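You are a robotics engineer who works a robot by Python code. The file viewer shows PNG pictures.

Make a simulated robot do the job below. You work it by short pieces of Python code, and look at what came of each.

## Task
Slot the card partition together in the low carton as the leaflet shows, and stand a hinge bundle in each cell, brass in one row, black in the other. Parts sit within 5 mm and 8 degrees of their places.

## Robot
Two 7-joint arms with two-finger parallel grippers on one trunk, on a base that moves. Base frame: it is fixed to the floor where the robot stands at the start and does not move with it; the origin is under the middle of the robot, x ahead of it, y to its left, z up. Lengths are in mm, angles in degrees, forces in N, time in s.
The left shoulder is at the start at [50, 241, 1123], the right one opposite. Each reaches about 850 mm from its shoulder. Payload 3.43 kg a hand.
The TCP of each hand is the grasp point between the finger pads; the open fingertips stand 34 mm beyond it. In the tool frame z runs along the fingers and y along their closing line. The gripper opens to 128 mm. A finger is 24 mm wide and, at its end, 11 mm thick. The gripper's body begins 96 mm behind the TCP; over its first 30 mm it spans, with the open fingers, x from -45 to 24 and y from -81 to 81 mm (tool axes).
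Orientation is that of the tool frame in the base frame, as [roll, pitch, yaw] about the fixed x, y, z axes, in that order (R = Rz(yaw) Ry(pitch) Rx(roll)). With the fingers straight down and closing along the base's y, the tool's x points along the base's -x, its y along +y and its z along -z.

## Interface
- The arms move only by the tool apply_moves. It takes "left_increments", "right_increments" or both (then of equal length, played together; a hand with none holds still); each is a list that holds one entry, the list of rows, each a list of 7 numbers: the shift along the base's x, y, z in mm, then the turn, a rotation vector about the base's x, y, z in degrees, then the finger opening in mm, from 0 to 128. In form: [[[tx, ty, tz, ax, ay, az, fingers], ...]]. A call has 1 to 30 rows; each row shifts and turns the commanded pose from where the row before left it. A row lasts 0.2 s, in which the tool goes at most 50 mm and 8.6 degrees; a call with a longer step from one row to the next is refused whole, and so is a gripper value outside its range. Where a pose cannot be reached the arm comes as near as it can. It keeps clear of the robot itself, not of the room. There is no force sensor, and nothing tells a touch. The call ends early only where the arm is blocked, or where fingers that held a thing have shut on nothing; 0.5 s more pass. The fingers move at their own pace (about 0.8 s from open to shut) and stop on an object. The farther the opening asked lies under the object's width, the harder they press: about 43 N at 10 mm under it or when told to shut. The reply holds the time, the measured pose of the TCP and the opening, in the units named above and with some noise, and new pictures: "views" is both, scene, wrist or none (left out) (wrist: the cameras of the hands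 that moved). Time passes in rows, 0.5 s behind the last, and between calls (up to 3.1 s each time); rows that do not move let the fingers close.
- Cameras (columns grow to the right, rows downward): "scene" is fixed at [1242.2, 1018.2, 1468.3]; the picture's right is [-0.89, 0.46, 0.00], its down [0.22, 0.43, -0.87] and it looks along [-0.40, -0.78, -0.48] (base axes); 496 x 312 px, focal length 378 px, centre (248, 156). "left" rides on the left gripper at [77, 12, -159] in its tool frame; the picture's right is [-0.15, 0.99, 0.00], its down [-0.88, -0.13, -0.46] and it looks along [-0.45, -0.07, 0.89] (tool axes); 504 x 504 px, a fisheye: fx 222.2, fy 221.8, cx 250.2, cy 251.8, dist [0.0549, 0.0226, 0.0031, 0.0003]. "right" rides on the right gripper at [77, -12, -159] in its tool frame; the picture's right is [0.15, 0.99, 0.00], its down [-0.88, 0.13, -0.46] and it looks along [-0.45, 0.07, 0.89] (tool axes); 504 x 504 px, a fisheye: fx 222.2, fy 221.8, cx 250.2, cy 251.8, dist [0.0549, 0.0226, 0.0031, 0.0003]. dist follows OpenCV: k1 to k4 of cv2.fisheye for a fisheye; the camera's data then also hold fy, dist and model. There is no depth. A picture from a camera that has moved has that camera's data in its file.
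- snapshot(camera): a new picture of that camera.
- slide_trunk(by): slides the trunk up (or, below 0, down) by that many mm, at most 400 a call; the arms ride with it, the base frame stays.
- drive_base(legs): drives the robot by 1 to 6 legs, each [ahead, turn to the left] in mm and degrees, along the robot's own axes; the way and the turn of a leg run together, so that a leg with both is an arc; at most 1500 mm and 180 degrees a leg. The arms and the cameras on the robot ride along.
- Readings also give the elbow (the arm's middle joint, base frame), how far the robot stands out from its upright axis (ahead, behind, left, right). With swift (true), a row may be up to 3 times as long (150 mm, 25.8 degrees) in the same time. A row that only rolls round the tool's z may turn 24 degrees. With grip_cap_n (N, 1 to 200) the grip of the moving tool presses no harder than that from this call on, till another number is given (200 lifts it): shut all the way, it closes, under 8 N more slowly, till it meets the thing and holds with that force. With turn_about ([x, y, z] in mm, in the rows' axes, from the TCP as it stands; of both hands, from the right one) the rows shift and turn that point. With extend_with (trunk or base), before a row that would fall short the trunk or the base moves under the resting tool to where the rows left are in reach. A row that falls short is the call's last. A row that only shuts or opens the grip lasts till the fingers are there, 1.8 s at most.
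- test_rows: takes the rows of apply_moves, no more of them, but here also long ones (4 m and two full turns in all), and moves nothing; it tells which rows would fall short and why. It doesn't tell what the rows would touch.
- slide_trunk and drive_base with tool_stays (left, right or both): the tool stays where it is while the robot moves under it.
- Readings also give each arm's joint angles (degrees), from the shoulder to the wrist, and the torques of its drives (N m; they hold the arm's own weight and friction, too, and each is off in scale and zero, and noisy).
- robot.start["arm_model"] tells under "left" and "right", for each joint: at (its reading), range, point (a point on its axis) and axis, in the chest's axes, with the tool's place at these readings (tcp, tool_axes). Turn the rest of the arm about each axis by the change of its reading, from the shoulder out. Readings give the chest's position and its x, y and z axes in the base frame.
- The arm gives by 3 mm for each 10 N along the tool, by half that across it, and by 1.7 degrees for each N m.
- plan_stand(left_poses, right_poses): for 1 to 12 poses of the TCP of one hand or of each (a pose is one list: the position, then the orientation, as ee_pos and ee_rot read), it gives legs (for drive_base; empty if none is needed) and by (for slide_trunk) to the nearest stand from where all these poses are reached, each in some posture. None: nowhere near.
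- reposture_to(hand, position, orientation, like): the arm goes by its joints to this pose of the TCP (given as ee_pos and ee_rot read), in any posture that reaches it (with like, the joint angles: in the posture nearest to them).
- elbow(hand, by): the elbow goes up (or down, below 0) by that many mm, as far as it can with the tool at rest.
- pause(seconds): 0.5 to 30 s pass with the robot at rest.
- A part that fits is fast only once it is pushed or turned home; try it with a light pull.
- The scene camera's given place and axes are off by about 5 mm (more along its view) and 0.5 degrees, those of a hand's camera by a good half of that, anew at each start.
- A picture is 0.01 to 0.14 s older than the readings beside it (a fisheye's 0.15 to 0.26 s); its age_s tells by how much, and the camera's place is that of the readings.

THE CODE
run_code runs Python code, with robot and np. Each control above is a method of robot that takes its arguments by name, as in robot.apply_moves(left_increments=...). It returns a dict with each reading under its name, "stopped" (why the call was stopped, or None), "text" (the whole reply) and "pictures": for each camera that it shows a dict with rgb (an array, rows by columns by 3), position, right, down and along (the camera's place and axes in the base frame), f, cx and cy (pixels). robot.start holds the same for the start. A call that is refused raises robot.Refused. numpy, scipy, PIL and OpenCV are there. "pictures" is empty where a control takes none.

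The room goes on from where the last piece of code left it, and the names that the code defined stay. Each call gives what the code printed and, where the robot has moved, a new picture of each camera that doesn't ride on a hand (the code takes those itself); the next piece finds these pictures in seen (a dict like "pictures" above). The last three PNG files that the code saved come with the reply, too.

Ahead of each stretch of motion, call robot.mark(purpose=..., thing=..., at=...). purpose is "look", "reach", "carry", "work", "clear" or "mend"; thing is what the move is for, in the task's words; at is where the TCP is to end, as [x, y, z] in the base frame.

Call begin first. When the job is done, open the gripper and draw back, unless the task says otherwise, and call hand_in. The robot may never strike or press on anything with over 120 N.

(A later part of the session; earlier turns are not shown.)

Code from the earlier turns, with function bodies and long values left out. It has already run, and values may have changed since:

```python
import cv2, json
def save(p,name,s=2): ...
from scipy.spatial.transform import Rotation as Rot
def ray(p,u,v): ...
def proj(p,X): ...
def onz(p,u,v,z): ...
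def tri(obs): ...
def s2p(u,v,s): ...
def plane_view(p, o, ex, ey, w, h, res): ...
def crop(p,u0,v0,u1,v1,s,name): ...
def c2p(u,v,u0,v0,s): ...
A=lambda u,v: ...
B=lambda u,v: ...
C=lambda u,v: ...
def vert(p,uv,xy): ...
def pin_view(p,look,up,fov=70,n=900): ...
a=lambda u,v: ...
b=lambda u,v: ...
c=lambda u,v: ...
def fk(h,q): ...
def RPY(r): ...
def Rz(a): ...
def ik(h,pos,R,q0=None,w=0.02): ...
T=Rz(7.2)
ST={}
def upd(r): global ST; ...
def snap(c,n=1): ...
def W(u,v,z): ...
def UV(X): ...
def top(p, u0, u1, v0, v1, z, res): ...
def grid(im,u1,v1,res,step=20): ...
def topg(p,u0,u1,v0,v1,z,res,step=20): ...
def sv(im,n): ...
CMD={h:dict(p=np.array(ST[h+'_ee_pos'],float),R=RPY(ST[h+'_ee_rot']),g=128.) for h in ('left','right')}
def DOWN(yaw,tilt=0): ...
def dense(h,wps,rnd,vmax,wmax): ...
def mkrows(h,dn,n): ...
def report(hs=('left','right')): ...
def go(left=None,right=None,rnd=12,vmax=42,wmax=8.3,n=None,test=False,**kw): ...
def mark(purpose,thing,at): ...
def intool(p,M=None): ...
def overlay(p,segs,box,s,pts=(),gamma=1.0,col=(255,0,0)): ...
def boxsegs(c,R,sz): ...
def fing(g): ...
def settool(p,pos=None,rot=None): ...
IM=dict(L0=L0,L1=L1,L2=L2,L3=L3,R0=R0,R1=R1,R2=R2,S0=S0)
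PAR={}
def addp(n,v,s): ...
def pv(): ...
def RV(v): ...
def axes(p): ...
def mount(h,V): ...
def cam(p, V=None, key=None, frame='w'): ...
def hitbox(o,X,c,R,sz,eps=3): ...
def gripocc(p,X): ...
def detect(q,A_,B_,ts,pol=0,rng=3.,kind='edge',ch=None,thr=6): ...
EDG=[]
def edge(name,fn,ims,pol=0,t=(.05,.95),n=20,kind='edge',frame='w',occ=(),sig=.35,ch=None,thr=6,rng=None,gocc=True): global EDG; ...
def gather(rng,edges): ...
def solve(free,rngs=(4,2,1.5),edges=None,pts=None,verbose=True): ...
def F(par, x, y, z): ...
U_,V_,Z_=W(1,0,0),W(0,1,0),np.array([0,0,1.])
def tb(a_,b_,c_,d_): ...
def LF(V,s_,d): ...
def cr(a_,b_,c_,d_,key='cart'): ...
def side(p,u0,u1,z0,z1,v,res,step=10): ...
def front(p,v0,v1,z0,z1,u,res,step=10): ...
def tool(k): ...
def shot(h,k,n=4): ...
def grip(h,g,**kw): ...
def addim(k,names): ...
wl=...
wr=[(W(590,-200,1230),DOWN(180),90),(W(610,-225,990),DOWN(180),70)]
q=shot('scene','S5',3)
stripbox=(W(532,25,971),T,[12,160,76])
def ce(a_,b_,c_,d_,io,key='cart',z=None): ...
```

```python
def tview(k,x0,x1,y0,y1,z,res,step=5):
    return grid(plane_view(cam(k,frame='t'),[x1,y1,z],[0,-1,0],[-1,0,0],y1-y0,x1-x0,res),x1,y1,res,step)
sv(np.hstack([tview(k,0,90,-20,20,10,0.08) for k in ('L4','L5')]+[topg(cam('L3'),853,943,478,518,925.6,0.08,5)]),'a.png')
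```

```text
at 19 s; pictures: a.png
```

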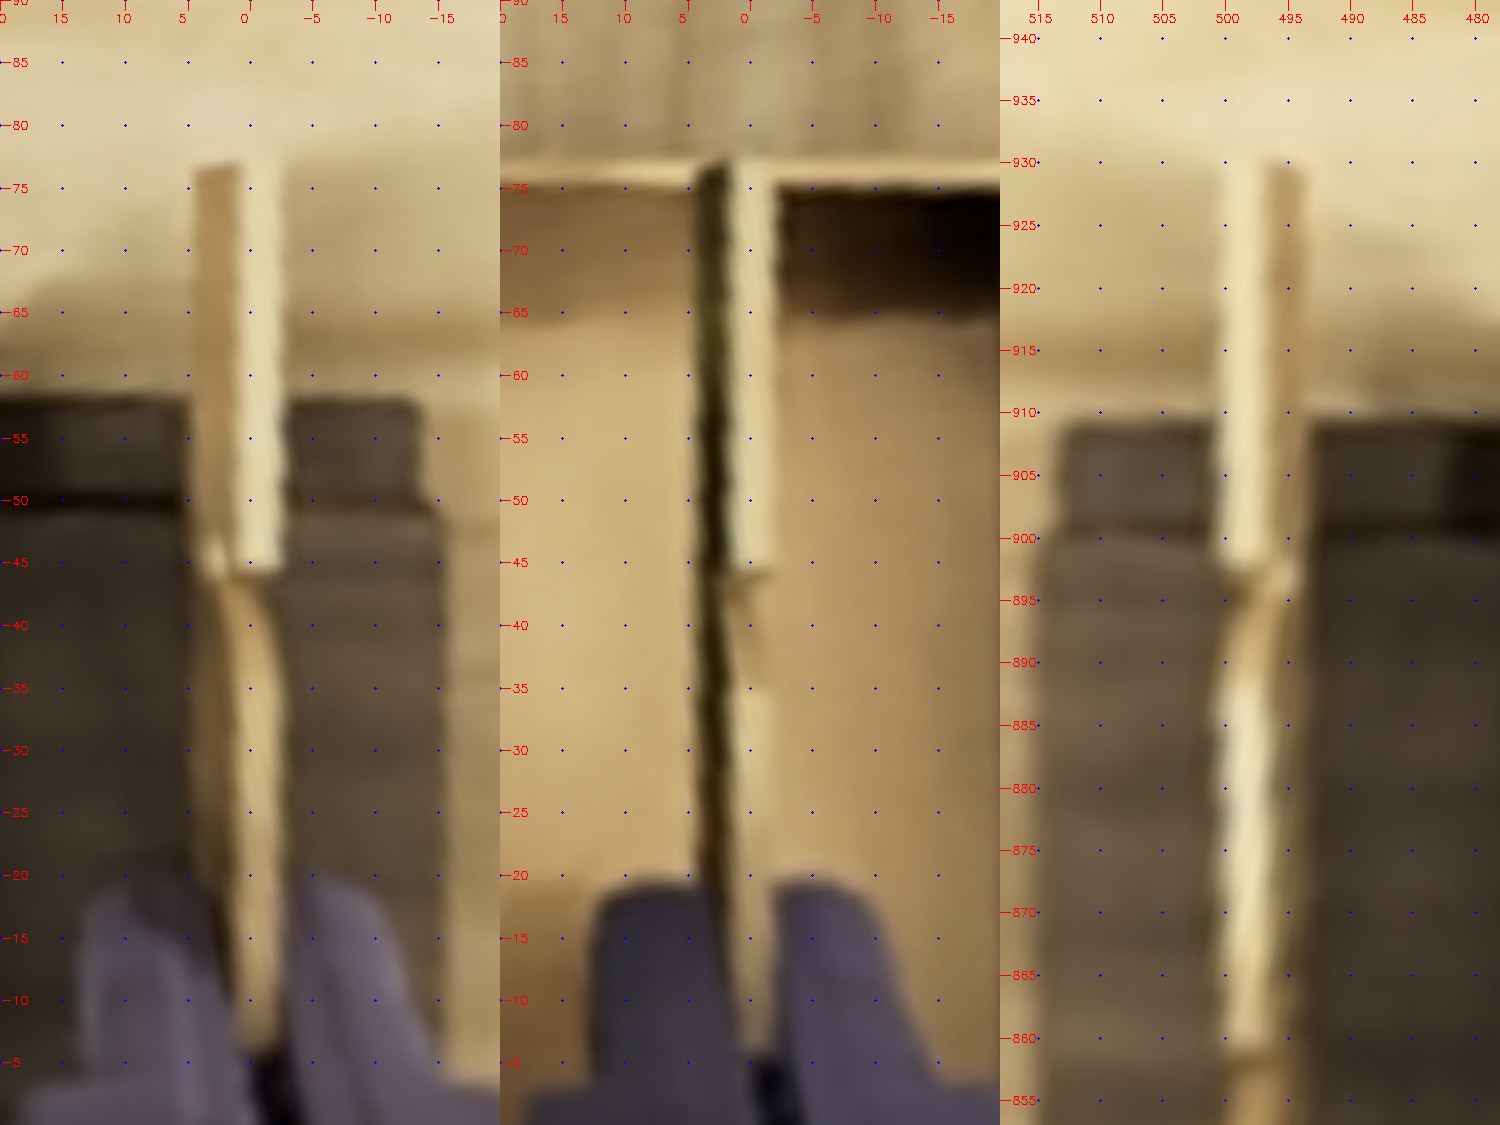

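```python
def rel(h,du,dv,dz,R=None,g=None,**kw): return go(**{h:[(CMD[h]['p']+W(du,dv,dz),R,g)]},**kw)
rel('left',0,1.8,-16,R=DOWN(-89.8),n=2)
shot('left','L6'); shot('right','R6')
def like(k,k0,names=None):
    addim(k,[e['name'] for e in EDG if k0 in e['ims'] and e['frame']=='w' and (names is None or any(e['name'].startswith(n) for n in names))]); IM[k]['occ']=IM[k0].get('occ',[])
like('L6','L5'); solve(['L6'],(2,1.5),verbose=False); print(UV(tool('L6')[0]))
def same(k,k0): IM[k]['tp'],IM[k]['tR']=tool(k0)
same('R6','R5')
sv(topg(cam('L6'),500,565,-70,10,922,0.07,5),'a.png')
sv(topg(cam('R6'),465,600,-70,120,922,0.2,10),'b.png')
```

```text
t 19.5 rows 2 chest [245.3, 101.0, 1223.2]
left cmd [ 532.35   26.47 1006.6 ] err [ 0.4   0.27 -1.9 ] [-0.1  0.3 -0. ] grip 1.9 q [114.5, 1.6, -104.6, 114.0, -71.7, 68.3, 15.6] elbow [ 590.  301. 1348.] tq [11.69, 1.76, 8.19, -0.57, 0.01, -0.12, -0.01]
L6 [-1.25 -0.92  0.85 -0.02  0.05 -0.02] +- [0.26 0.18 0.57 0.06 0.06 0.06]
[ 531.02   26.16 1005.83]
at 20 s; pictures: scene, a.png, b.png
```

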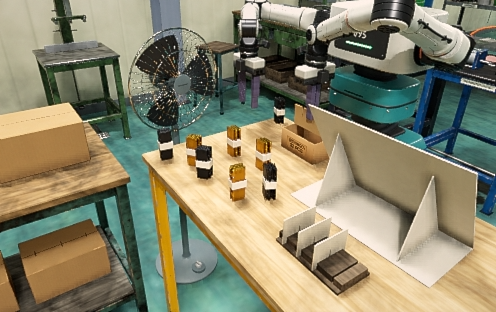

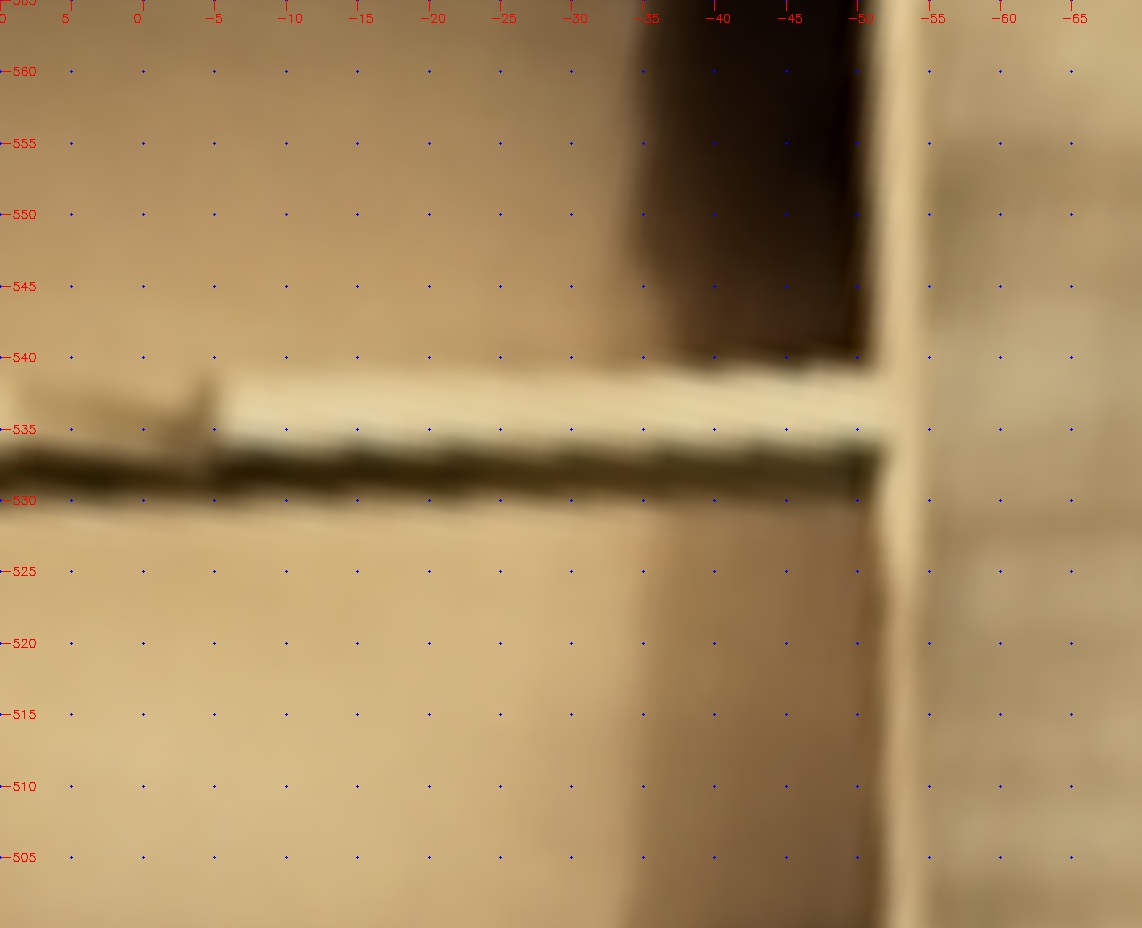

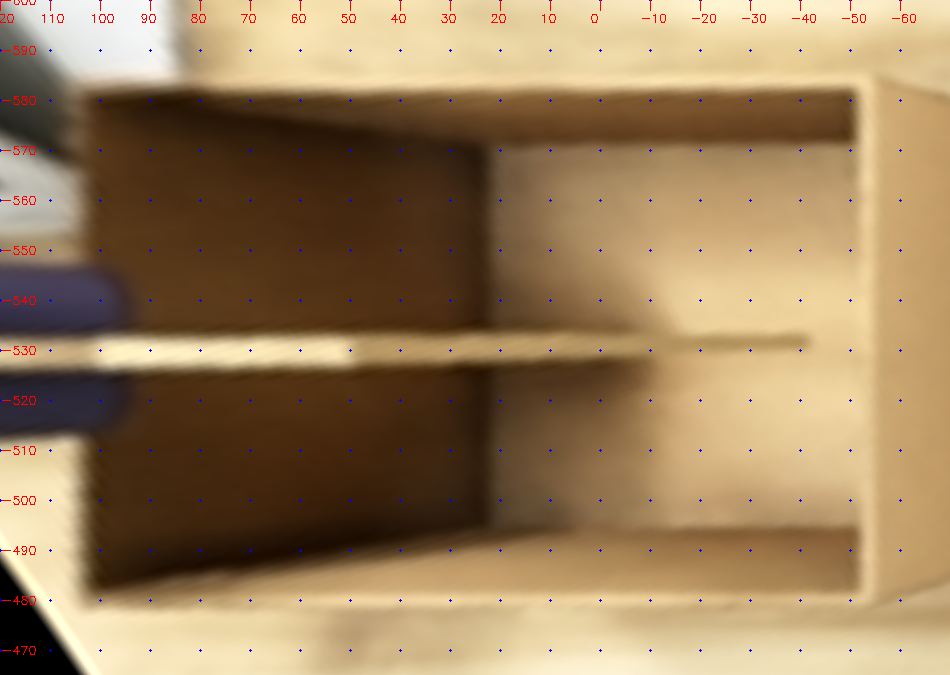

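```python
a6=IM['R6']; b6=IM['L6']
p=snap('right',4); q=snap('left',4); print(p['age_s'],q['position'],b6['position'])
im0=topg(cam('R6'),505,555,-70,120,922,0.15,10); iml0=topg(cam('L6'),505,555,-70,120,922,0.15,10)
IM['R6']['rgb']=p['rgb']; IM['L6']['rgb']=q['rgb']
sv(np.vstack([im0,topg(cam('R6'),505,555,-70,120,922,0.15,10),iml0,topg(cam('L6'),505,555,-70,120,922,0.15,10)]),'a.png')
print(UV(cam('R6')['position']))
solve(['L6'],(2,1.5),verbose=False); print(UV(tool('L6')[0]))
sv(topg(cam('L6'),500,565,-70,10,922,0.07,5),'b.png')
```

```text
0.196 [ 523.3   16.  1164.4] [ 523.3   16.  1164.4]
[ 537.24 -237.61 1144.85]
L6 [-1.41 -0.93  0.59 -0.02  0.06 -0.01] +- [0.26 0.18 0.57 0.06 0.06 0.06]
[ 530.87   26.17 1005.57]
at 20 s; pictures: a.png, b.png
```

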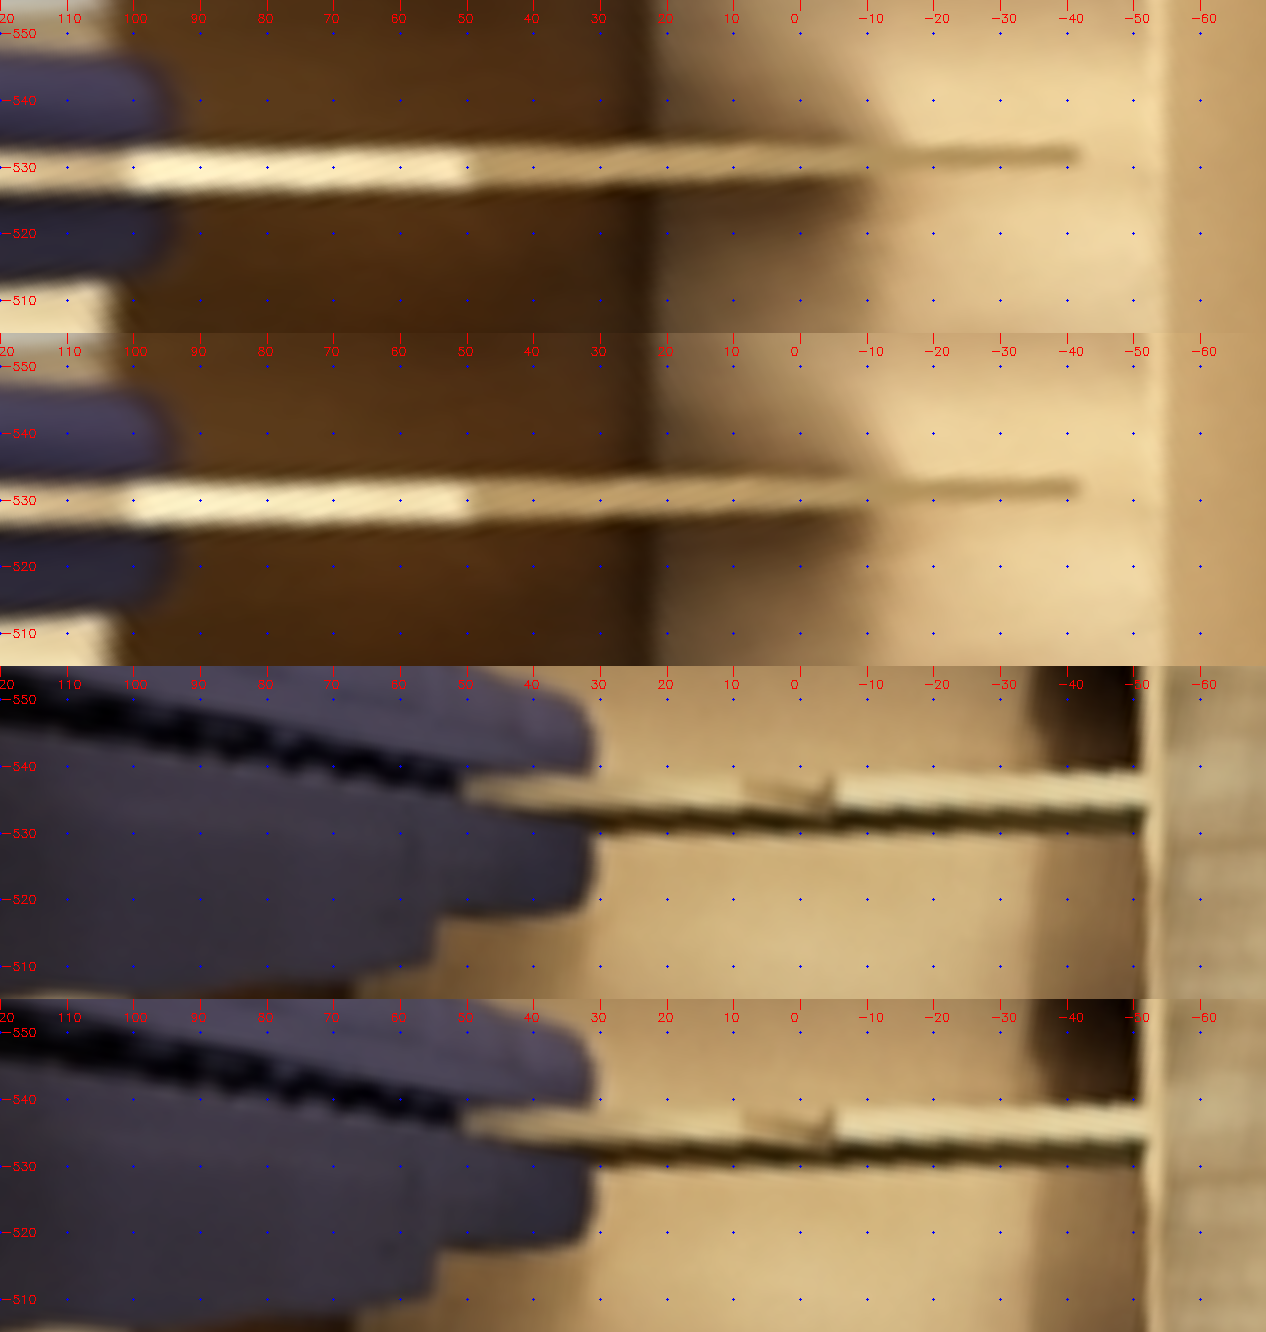

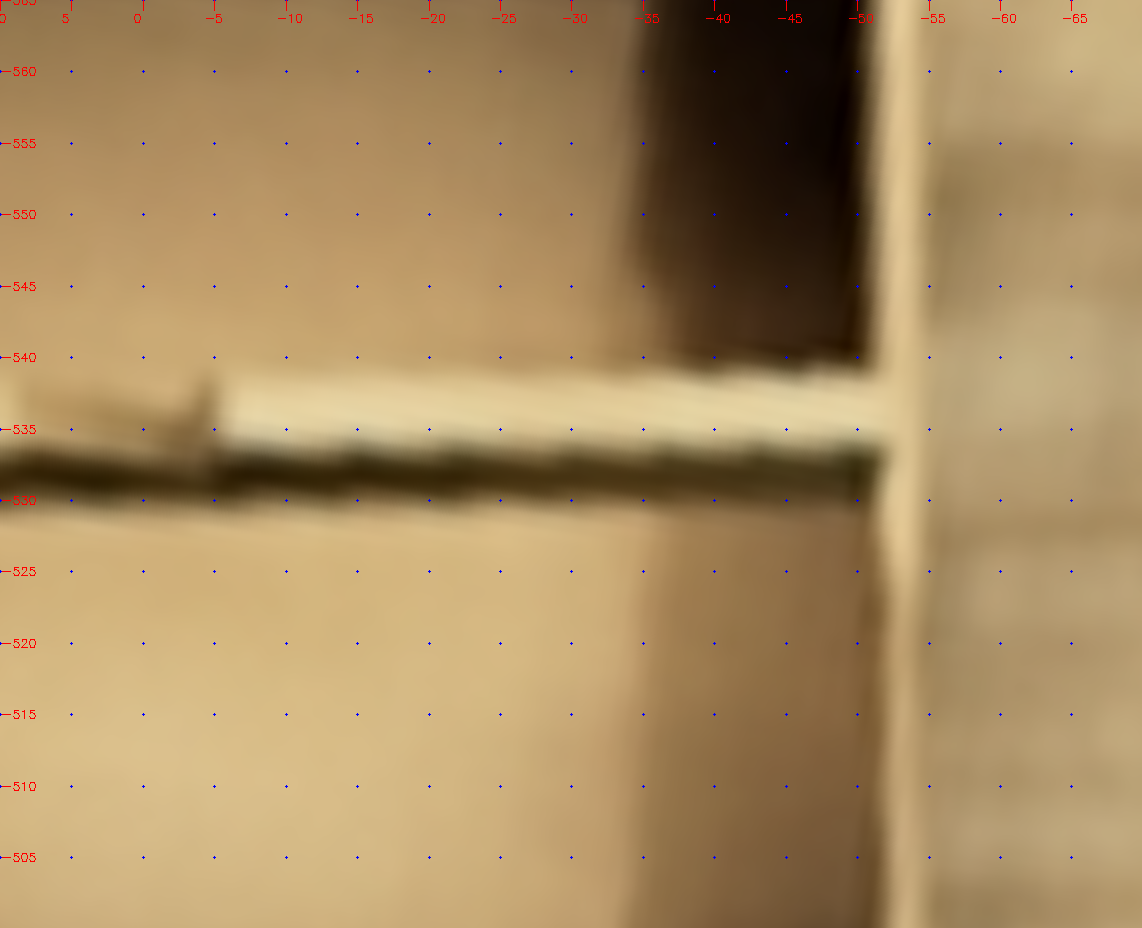

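```python
upd(robot.pause(seconds=0.5)); report()
shot('left','L7'); shot('right','R7'); same('R7','R5'); like('L7','L5'); solve(['L7'],(2,1.5),verbose=False); print(UV(tool('L7')[0]))
sv(np.vstack([topg(cam(k),475,590,-70,120,922,0.15,10) for k in ('R7','L7')]),'a.png')
sv(topg(cam('L7'),500,565,-70,10,922,0.07,5),'b.png')
```

```text
left cmd [ 532.35   26.47 1006.6 ] err [ 0.31  0.38 -1.5 ] [-0.1  0.2  0.1] grip 1.9 q [114.6, 1.6, -104.6, 114.1, -71.6, 68.3, 15.6] elbow [ 590.  301. 1348.] tq [11.61, 2.36, 8.23, -0.98, 0.11, 0.01, -0.08]
right cmd [ 610. -225.  990.] err [-0.48  0.13  0.7 ] [ 0.1 -0.  -0.1] grip 69.2 q [106.3, 72.2, -107.4, 127.4, -87.1, 85.4, -125.2] elbow [ 419. -459. 1249.] tq [7.73, -1.05, 5.29, -1.08, -0.07, 0.1, -0.21]
L7 [ 0.1  -0.55  0.3  -0.01  0.01 -0.  ] +- [0.18 0.18 0.39 0.06 0.06 0.05]
[ 532.32   26.49 1005.64]
at 20 s; pictures: scene, a.png, b.png
```

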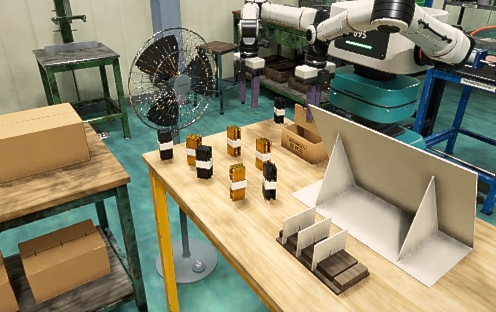

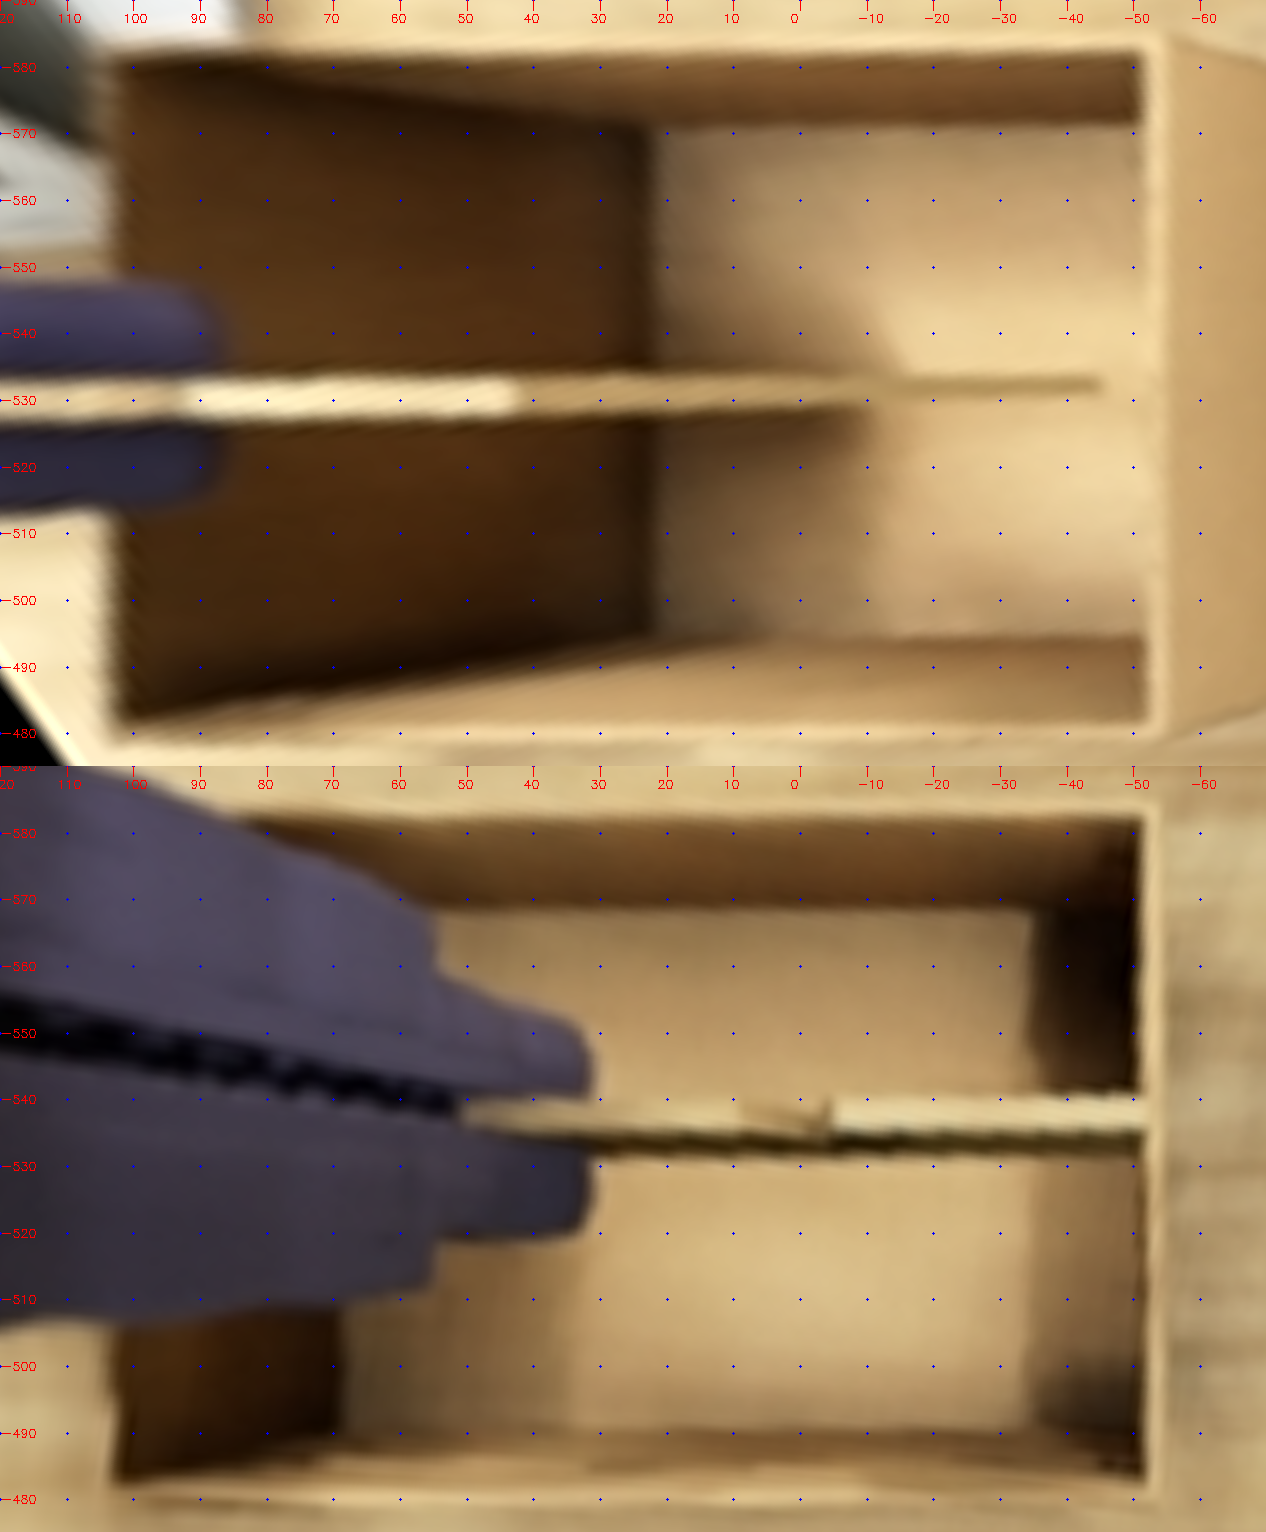

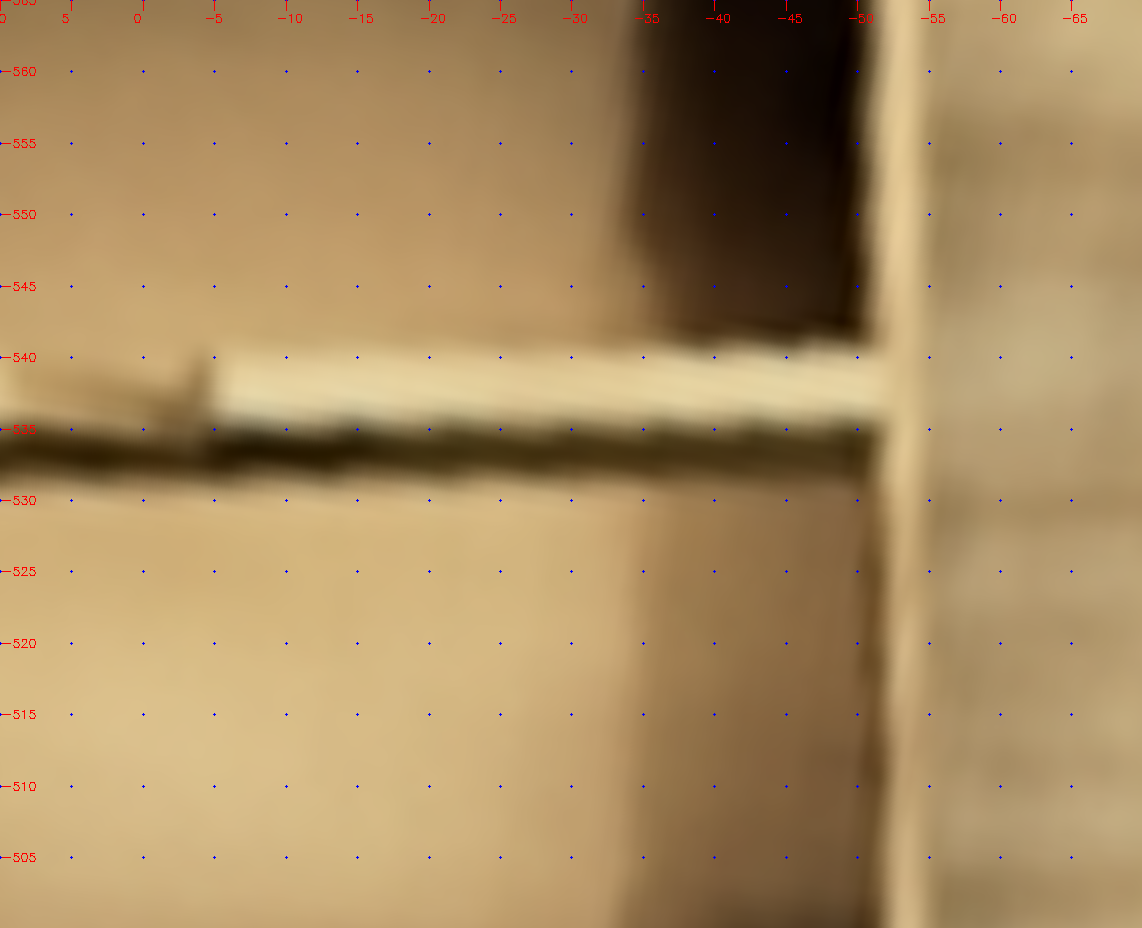

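```python
def go(left=None,right=None,rnd=12,vmax=42,wmax=8.3,n=None,test=False,hold=0,**kw):
    dn={h:dense(h,w,rnd,vmax,wmax) for h,w in (('left',left),('right',right)) if w is not None}
    N=n or max(1,int(np.ceil(max(d[2][-1] for d in dn.values())+1.3)))
    rp={h:mkrows(h,d,N) for h,d in dn.items()}
    if test:
        k=min(N,30); print(N,'rows:',robot.test_rows(**{h+'_increments':[mkrows(h,d,k)[0]] for h,d in dn.items()})['text']); return rp
    for v in rp.values():
        for _ in range(hold): v[0].append([0.]*6+[v[0][-1][6]]); v[1].append(v[1][-1])
    N+=hold
    for i0 in range(0,N,30):
        r=upd(robot.apply_moves(views='none',**{h+'_increments':[v[0][i0:i0+30]] for h,v in rp.items()},**kw))
        for h,v in rp.items():
            p,R,g=v[1][min(N,i0+30)-1]; CMD[h]=dict(p=p.copy(),R=R,g=g)
        if r.get('stopped'): print(r['text']); raise RuntimeError('stopped')
    print('t',ST['time'],'rows',N,'chest',ST['chest position']); report(list(dn)); return r
rel('left',-0.4,-0.3,-14,n=5,hold=1)
shot('left','L8'); shot('right','R8'); same('R8','R5'); like('L8','L5'); solve(['L8'],(2,1.5),verbose=False); print(UV(tool('L8')[0]))
sv(np.vstack([topg(cam(k),475,590,-70,120,922,0.15,10) for k in ('R8','L8')]),'a.png')
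sv(np.hstack([tview(k,0,90,-20,20,10,0.08) for k in ('L7','L8')]),'b.png')
```

```text
t 21.3 rows 6 chest [245.2, 100.9, 1223.2]
left cmd [531.95  26.17 992.6 ] err [-1.32 -0.27 -1.3 ] [-0.1  0.2  0.1] grip 1.9 q [113.3, 0.8, -106.3, 114.3, -73.7, 66.8, 16.6] elbow [ 590.  300. 1339.] tq [10.76, 1.8, 7.89, -0.62, 0.05, -0.06, -0.11]
L8 [ 0.06  0.09  0.42 -0.    0.02 -0.  ] +- [0.17 0.17 0.37 0.06 0.06 0.05]
[531.34  26.67 991.79]
at 21 s; pictures: scene, a.png, b.png
```

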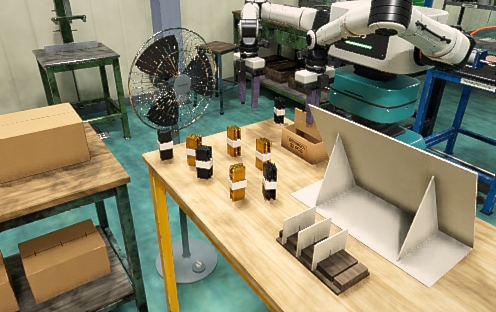

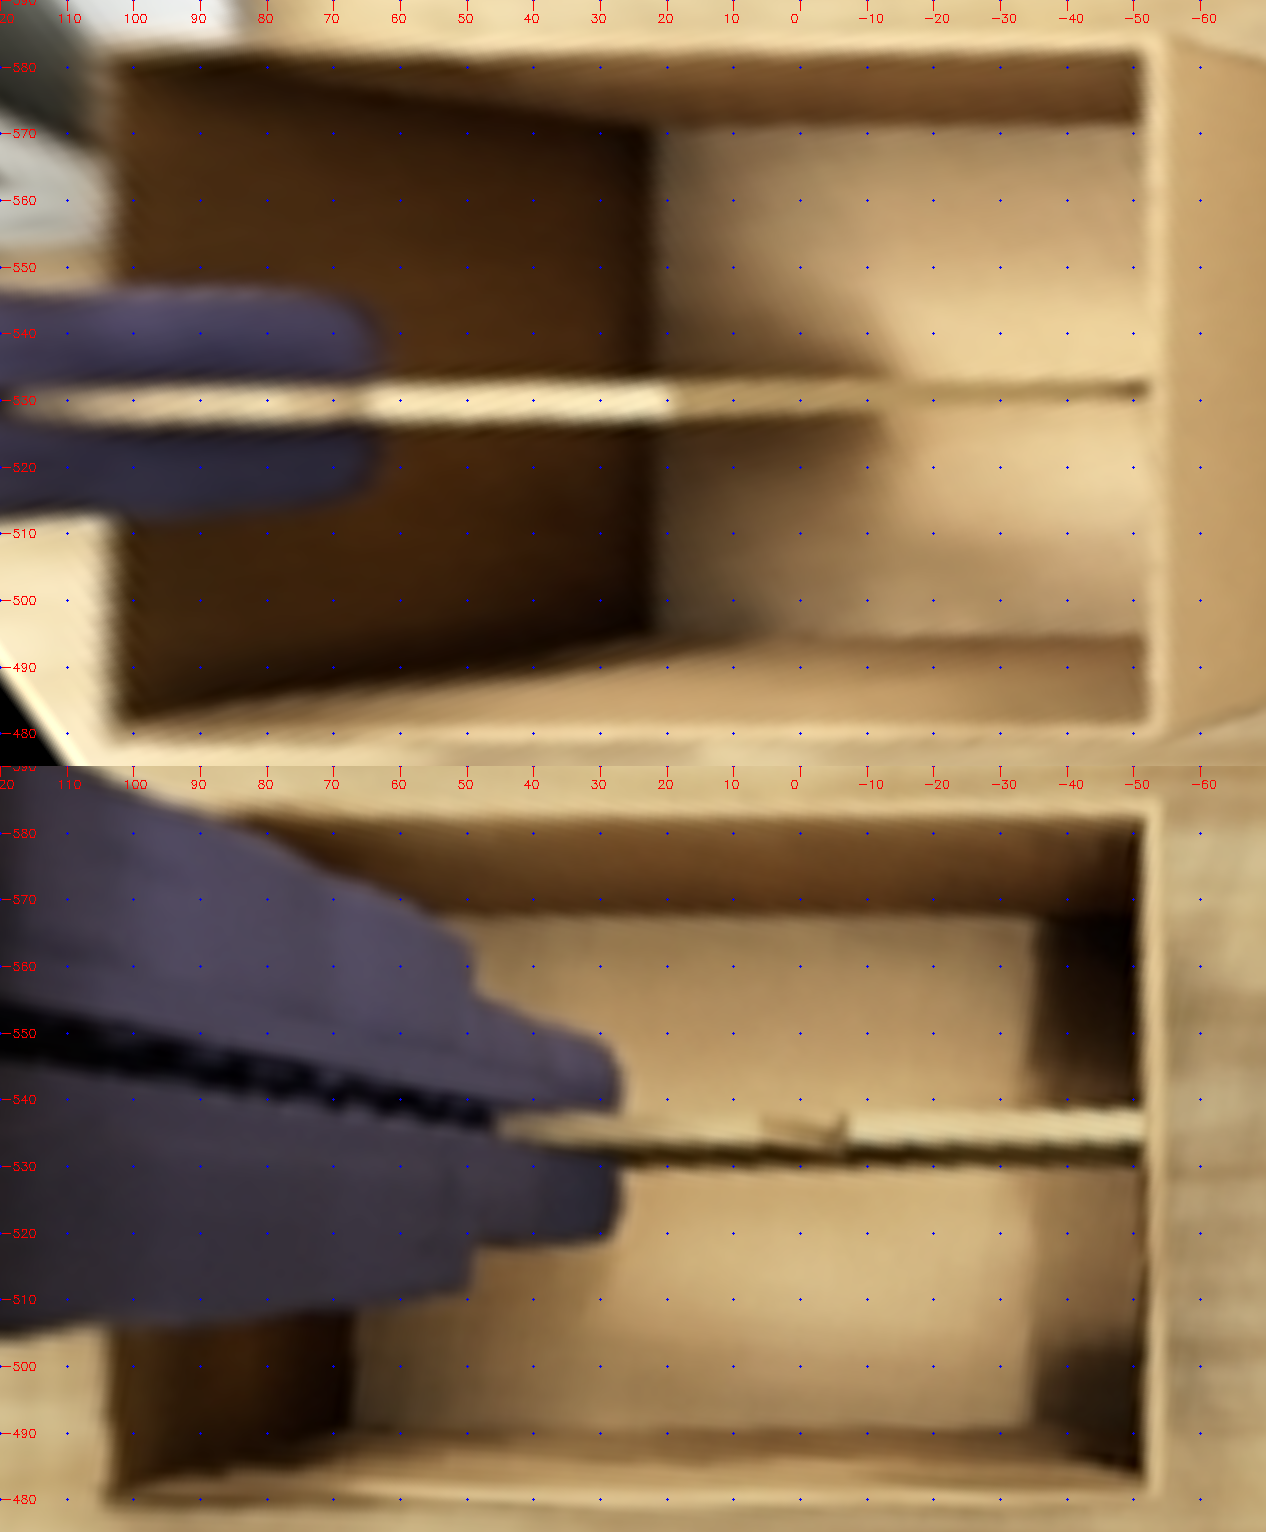

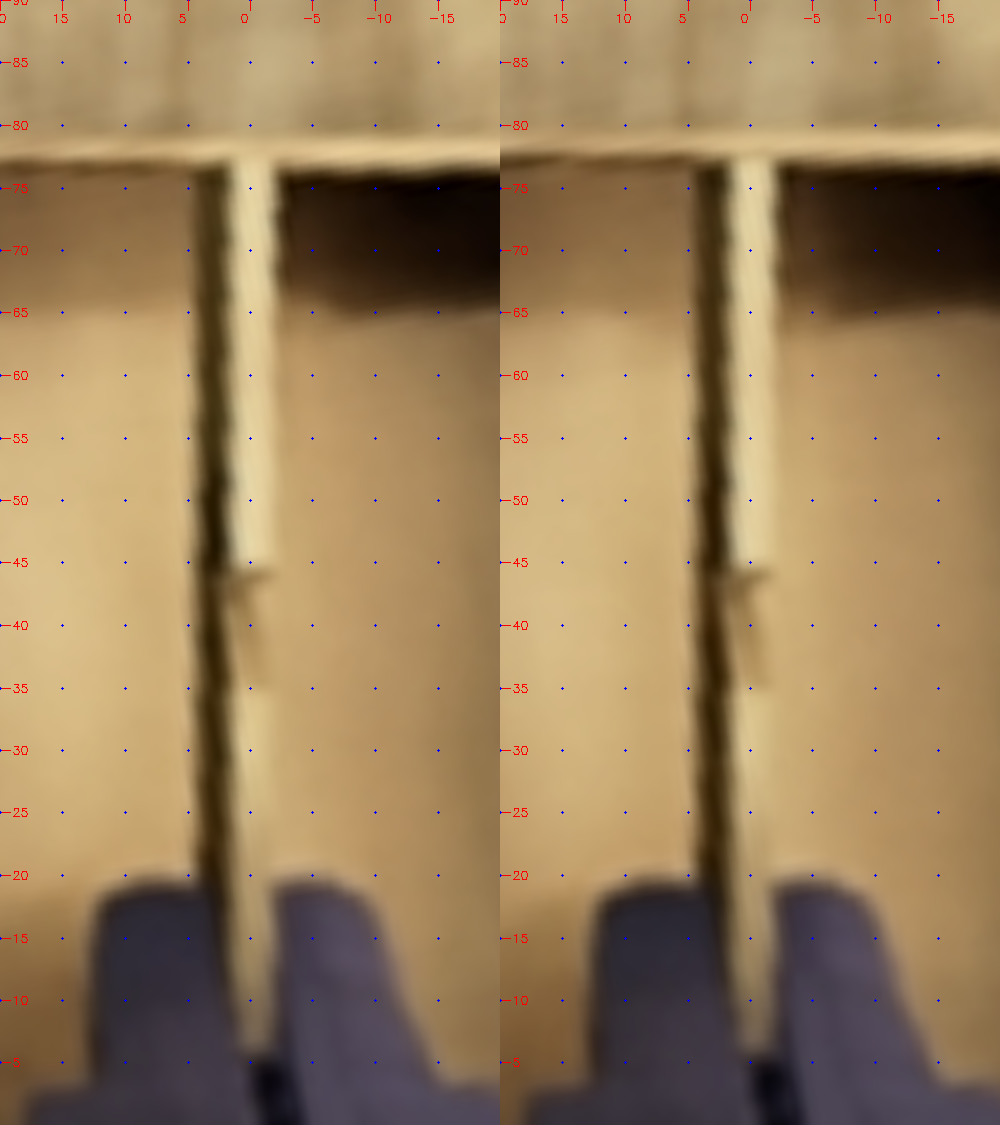

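```python
rel('left',0.3,-0.2,-63,R=Rot.from_rotvec(W(0.1,-0.2,0),degrees=True).as_matrix()@CMD['left']['R'],n=7,hold=1)
shot('left','L9'); shot('right','R9'); same('R9','R5'); like('L9','L5'); IM['L9']['occ']=[(W(532,25,888),T,[12,160,76])]; solve(['L9'],(2,1.5),verbose=False); print(UV(tool('L9')[0]))
sv(np.vstack([topg(cam(k),475,590,-70,120,922,0.15,10) for k in ('R9','L9')]),'a.png')
sv(np.hstack([tview(k,0,90,-20,20,10,0.08) for k in ('L8','L9')]),'b.png')
```

```text
t 23.1 rows 8 chest [244.8, 101.1, 1223.6]
left cmd [532.25  25.97 929.6 ] err [0.04 1.94 2.3 ] [ 0.  -0.2 -0. ] grip 1.9 q [108.6, -2.7, -114.1, 113.5, -81.7, 60.4, 20.1] elbow [ 600.  284. 1312.] tq [10.22, 0.7, 6.39, -0.44, 0.13, -0.04, -0.07]
L9 [-0.05 -0.85  0.42 -0.01  0.03  0.  ] +- [0.13 0.12 0.28 0.06 0.06 0.05]
[532.35  26.79 931.85]
at 23 s; pictures: scene, a.png, b.png
```

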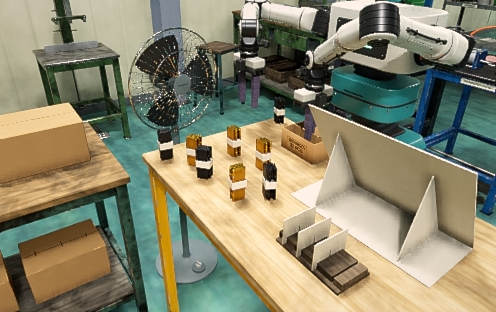

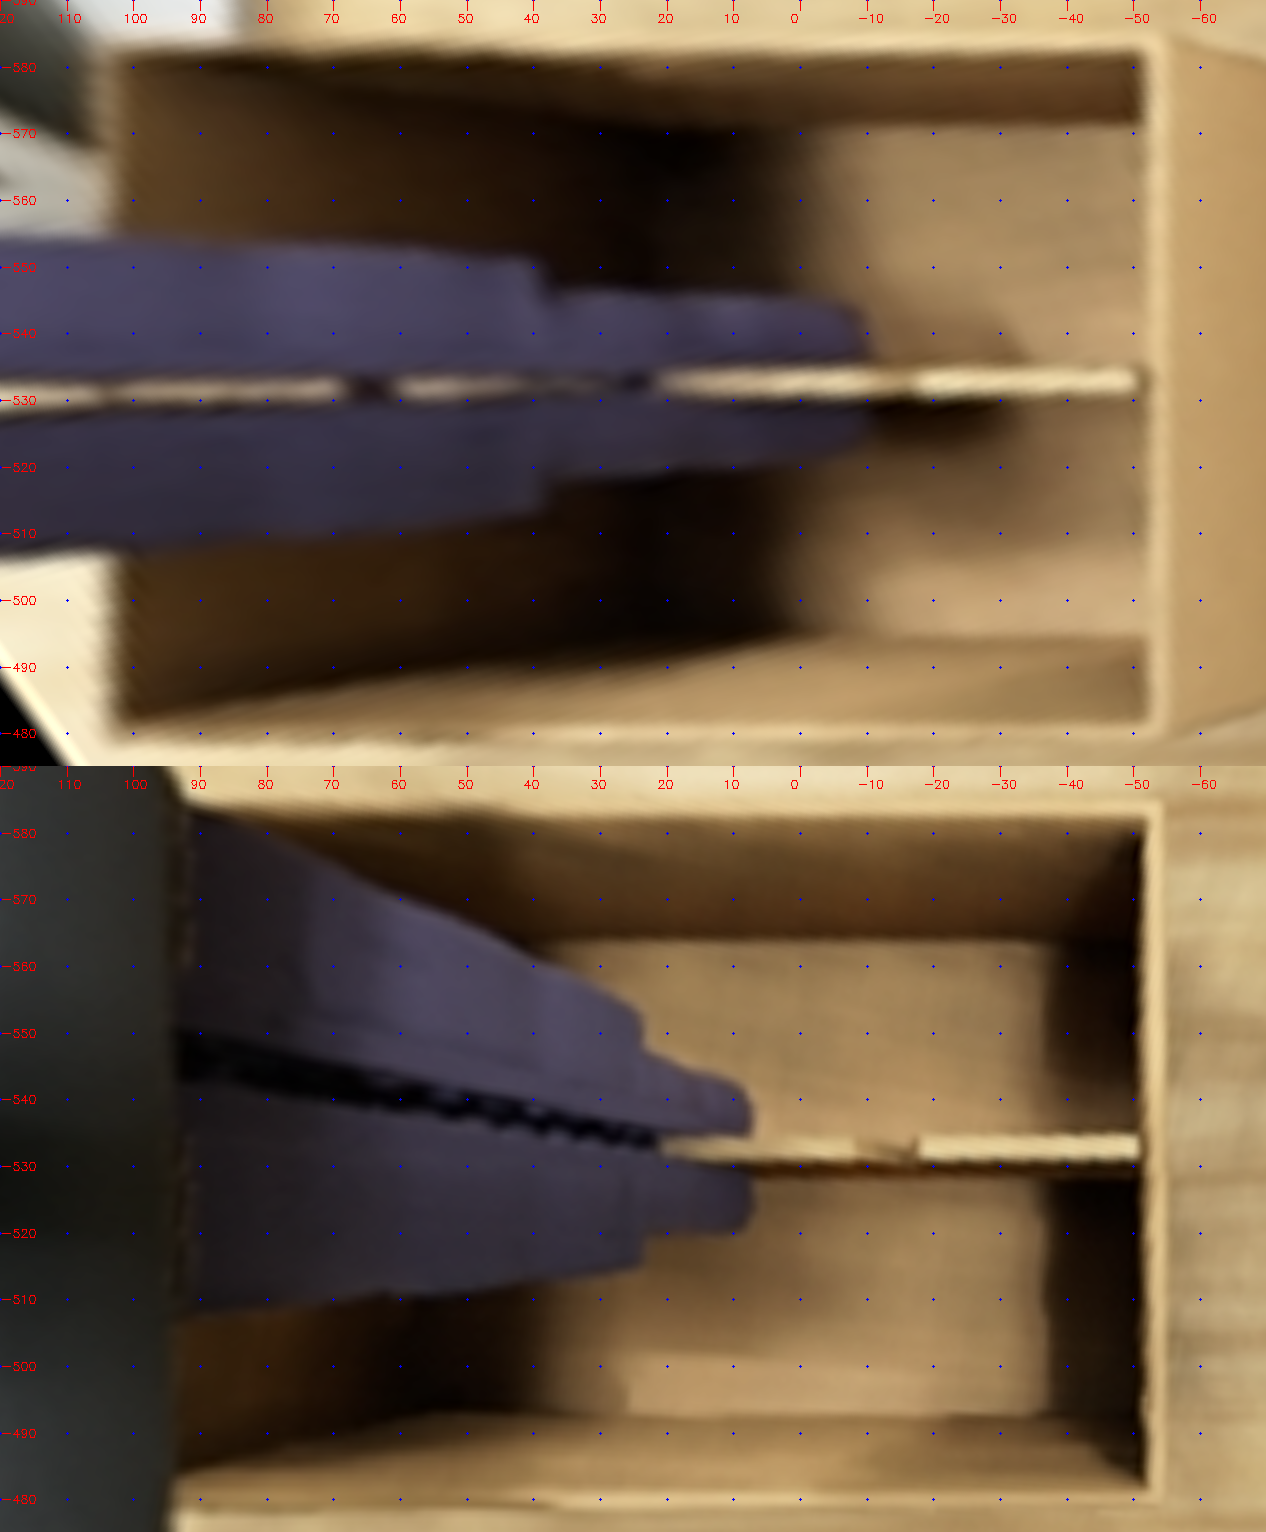

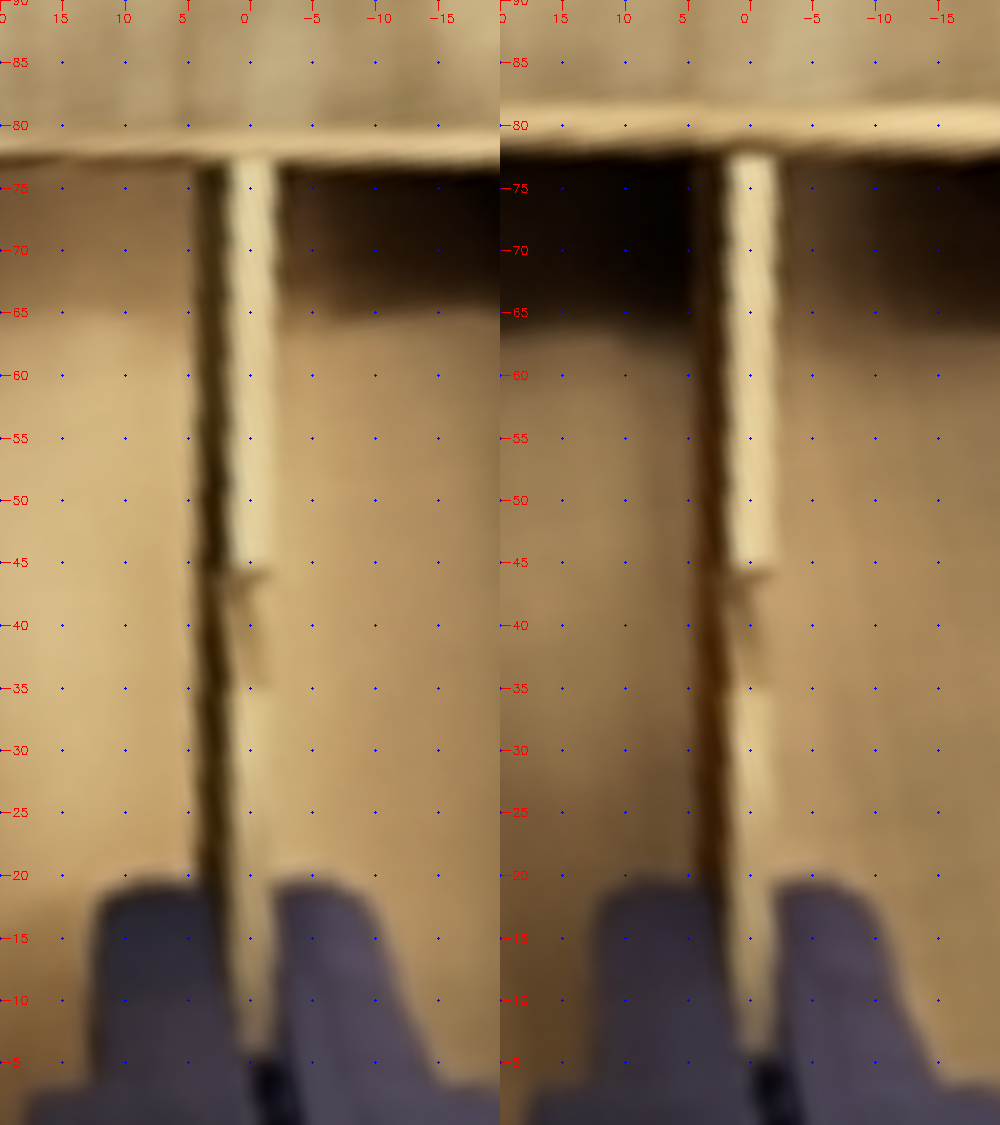

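```python
mark('work','long partition strip',W(532.3,26.5,934))
rel('left',0,0.3,5,n=2,hold=1)
shot('left','L10'); shot('right','R10'); same('R10','R5')
def flow(k1,k2,box):
    u0,v0,u1,v1=box; f=lambda k:cv2.GaussianBlur(IM[k]['rgb'].astype(np.float32).mean(2),(0,0),0.8)-cv2.GaussianBlur(IM[k]['rgb'].astype(np.float32).mean(2),(0,0),3)
    M=np.array([[1,0,u0],[0,1,v0]],np.float32)
    cc,M=cv2.findTransformECC(f(k1)[v0:v1,u0:u1],f(k2),M,cv2.MOTION_TRANSLATION,(3,100,1e-5),None,1); return round(cc,2),M[:,2]-[u0,v0]
print('carton in right cam',flow('R9','R10',(385,125,435,150)),flow('R9','R10',(365,195,420,230)),'k4',flow('R9','R10',(245,35,320,105)))
print('carton in left cam',flow('L9','L10',(150,125,200,175)),flow('L9','L10',(280,115,330,165)))
sv(np.vstack([topg(cam(k),475,590,-120,70,922,0.15,10) for k in ('R9','R10')]),'a.png')
```

```text
t 23.8 rows 3 chest [245.2, 101.0, 1223.4]
left cmd [532.25  26.27 934.6 ] err [-0.6   2.93 -1.1 ] [-0.1 -0.1  0.1] grip 1.9 q [108.8, -2.5, -113.8, 113.8, -81.4, 60.6, 20.0] elbow [ 602.  281. 1314.] tq [11.64, 1.6, 8.11, -0.58, 0.18, 0.11, -0.14]
carton in right cam (1.0, array([0.17, 0.05])) (1.0, array([0.21, 0.15])) k4 (1.0, array([ 0.12, -0.1 ]))
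carton in left cam (0.99, array([-0.85, -0.45])) (0.96, array([-1.17, -0.64]))
at 24 s; pictures: scene, a.png
```

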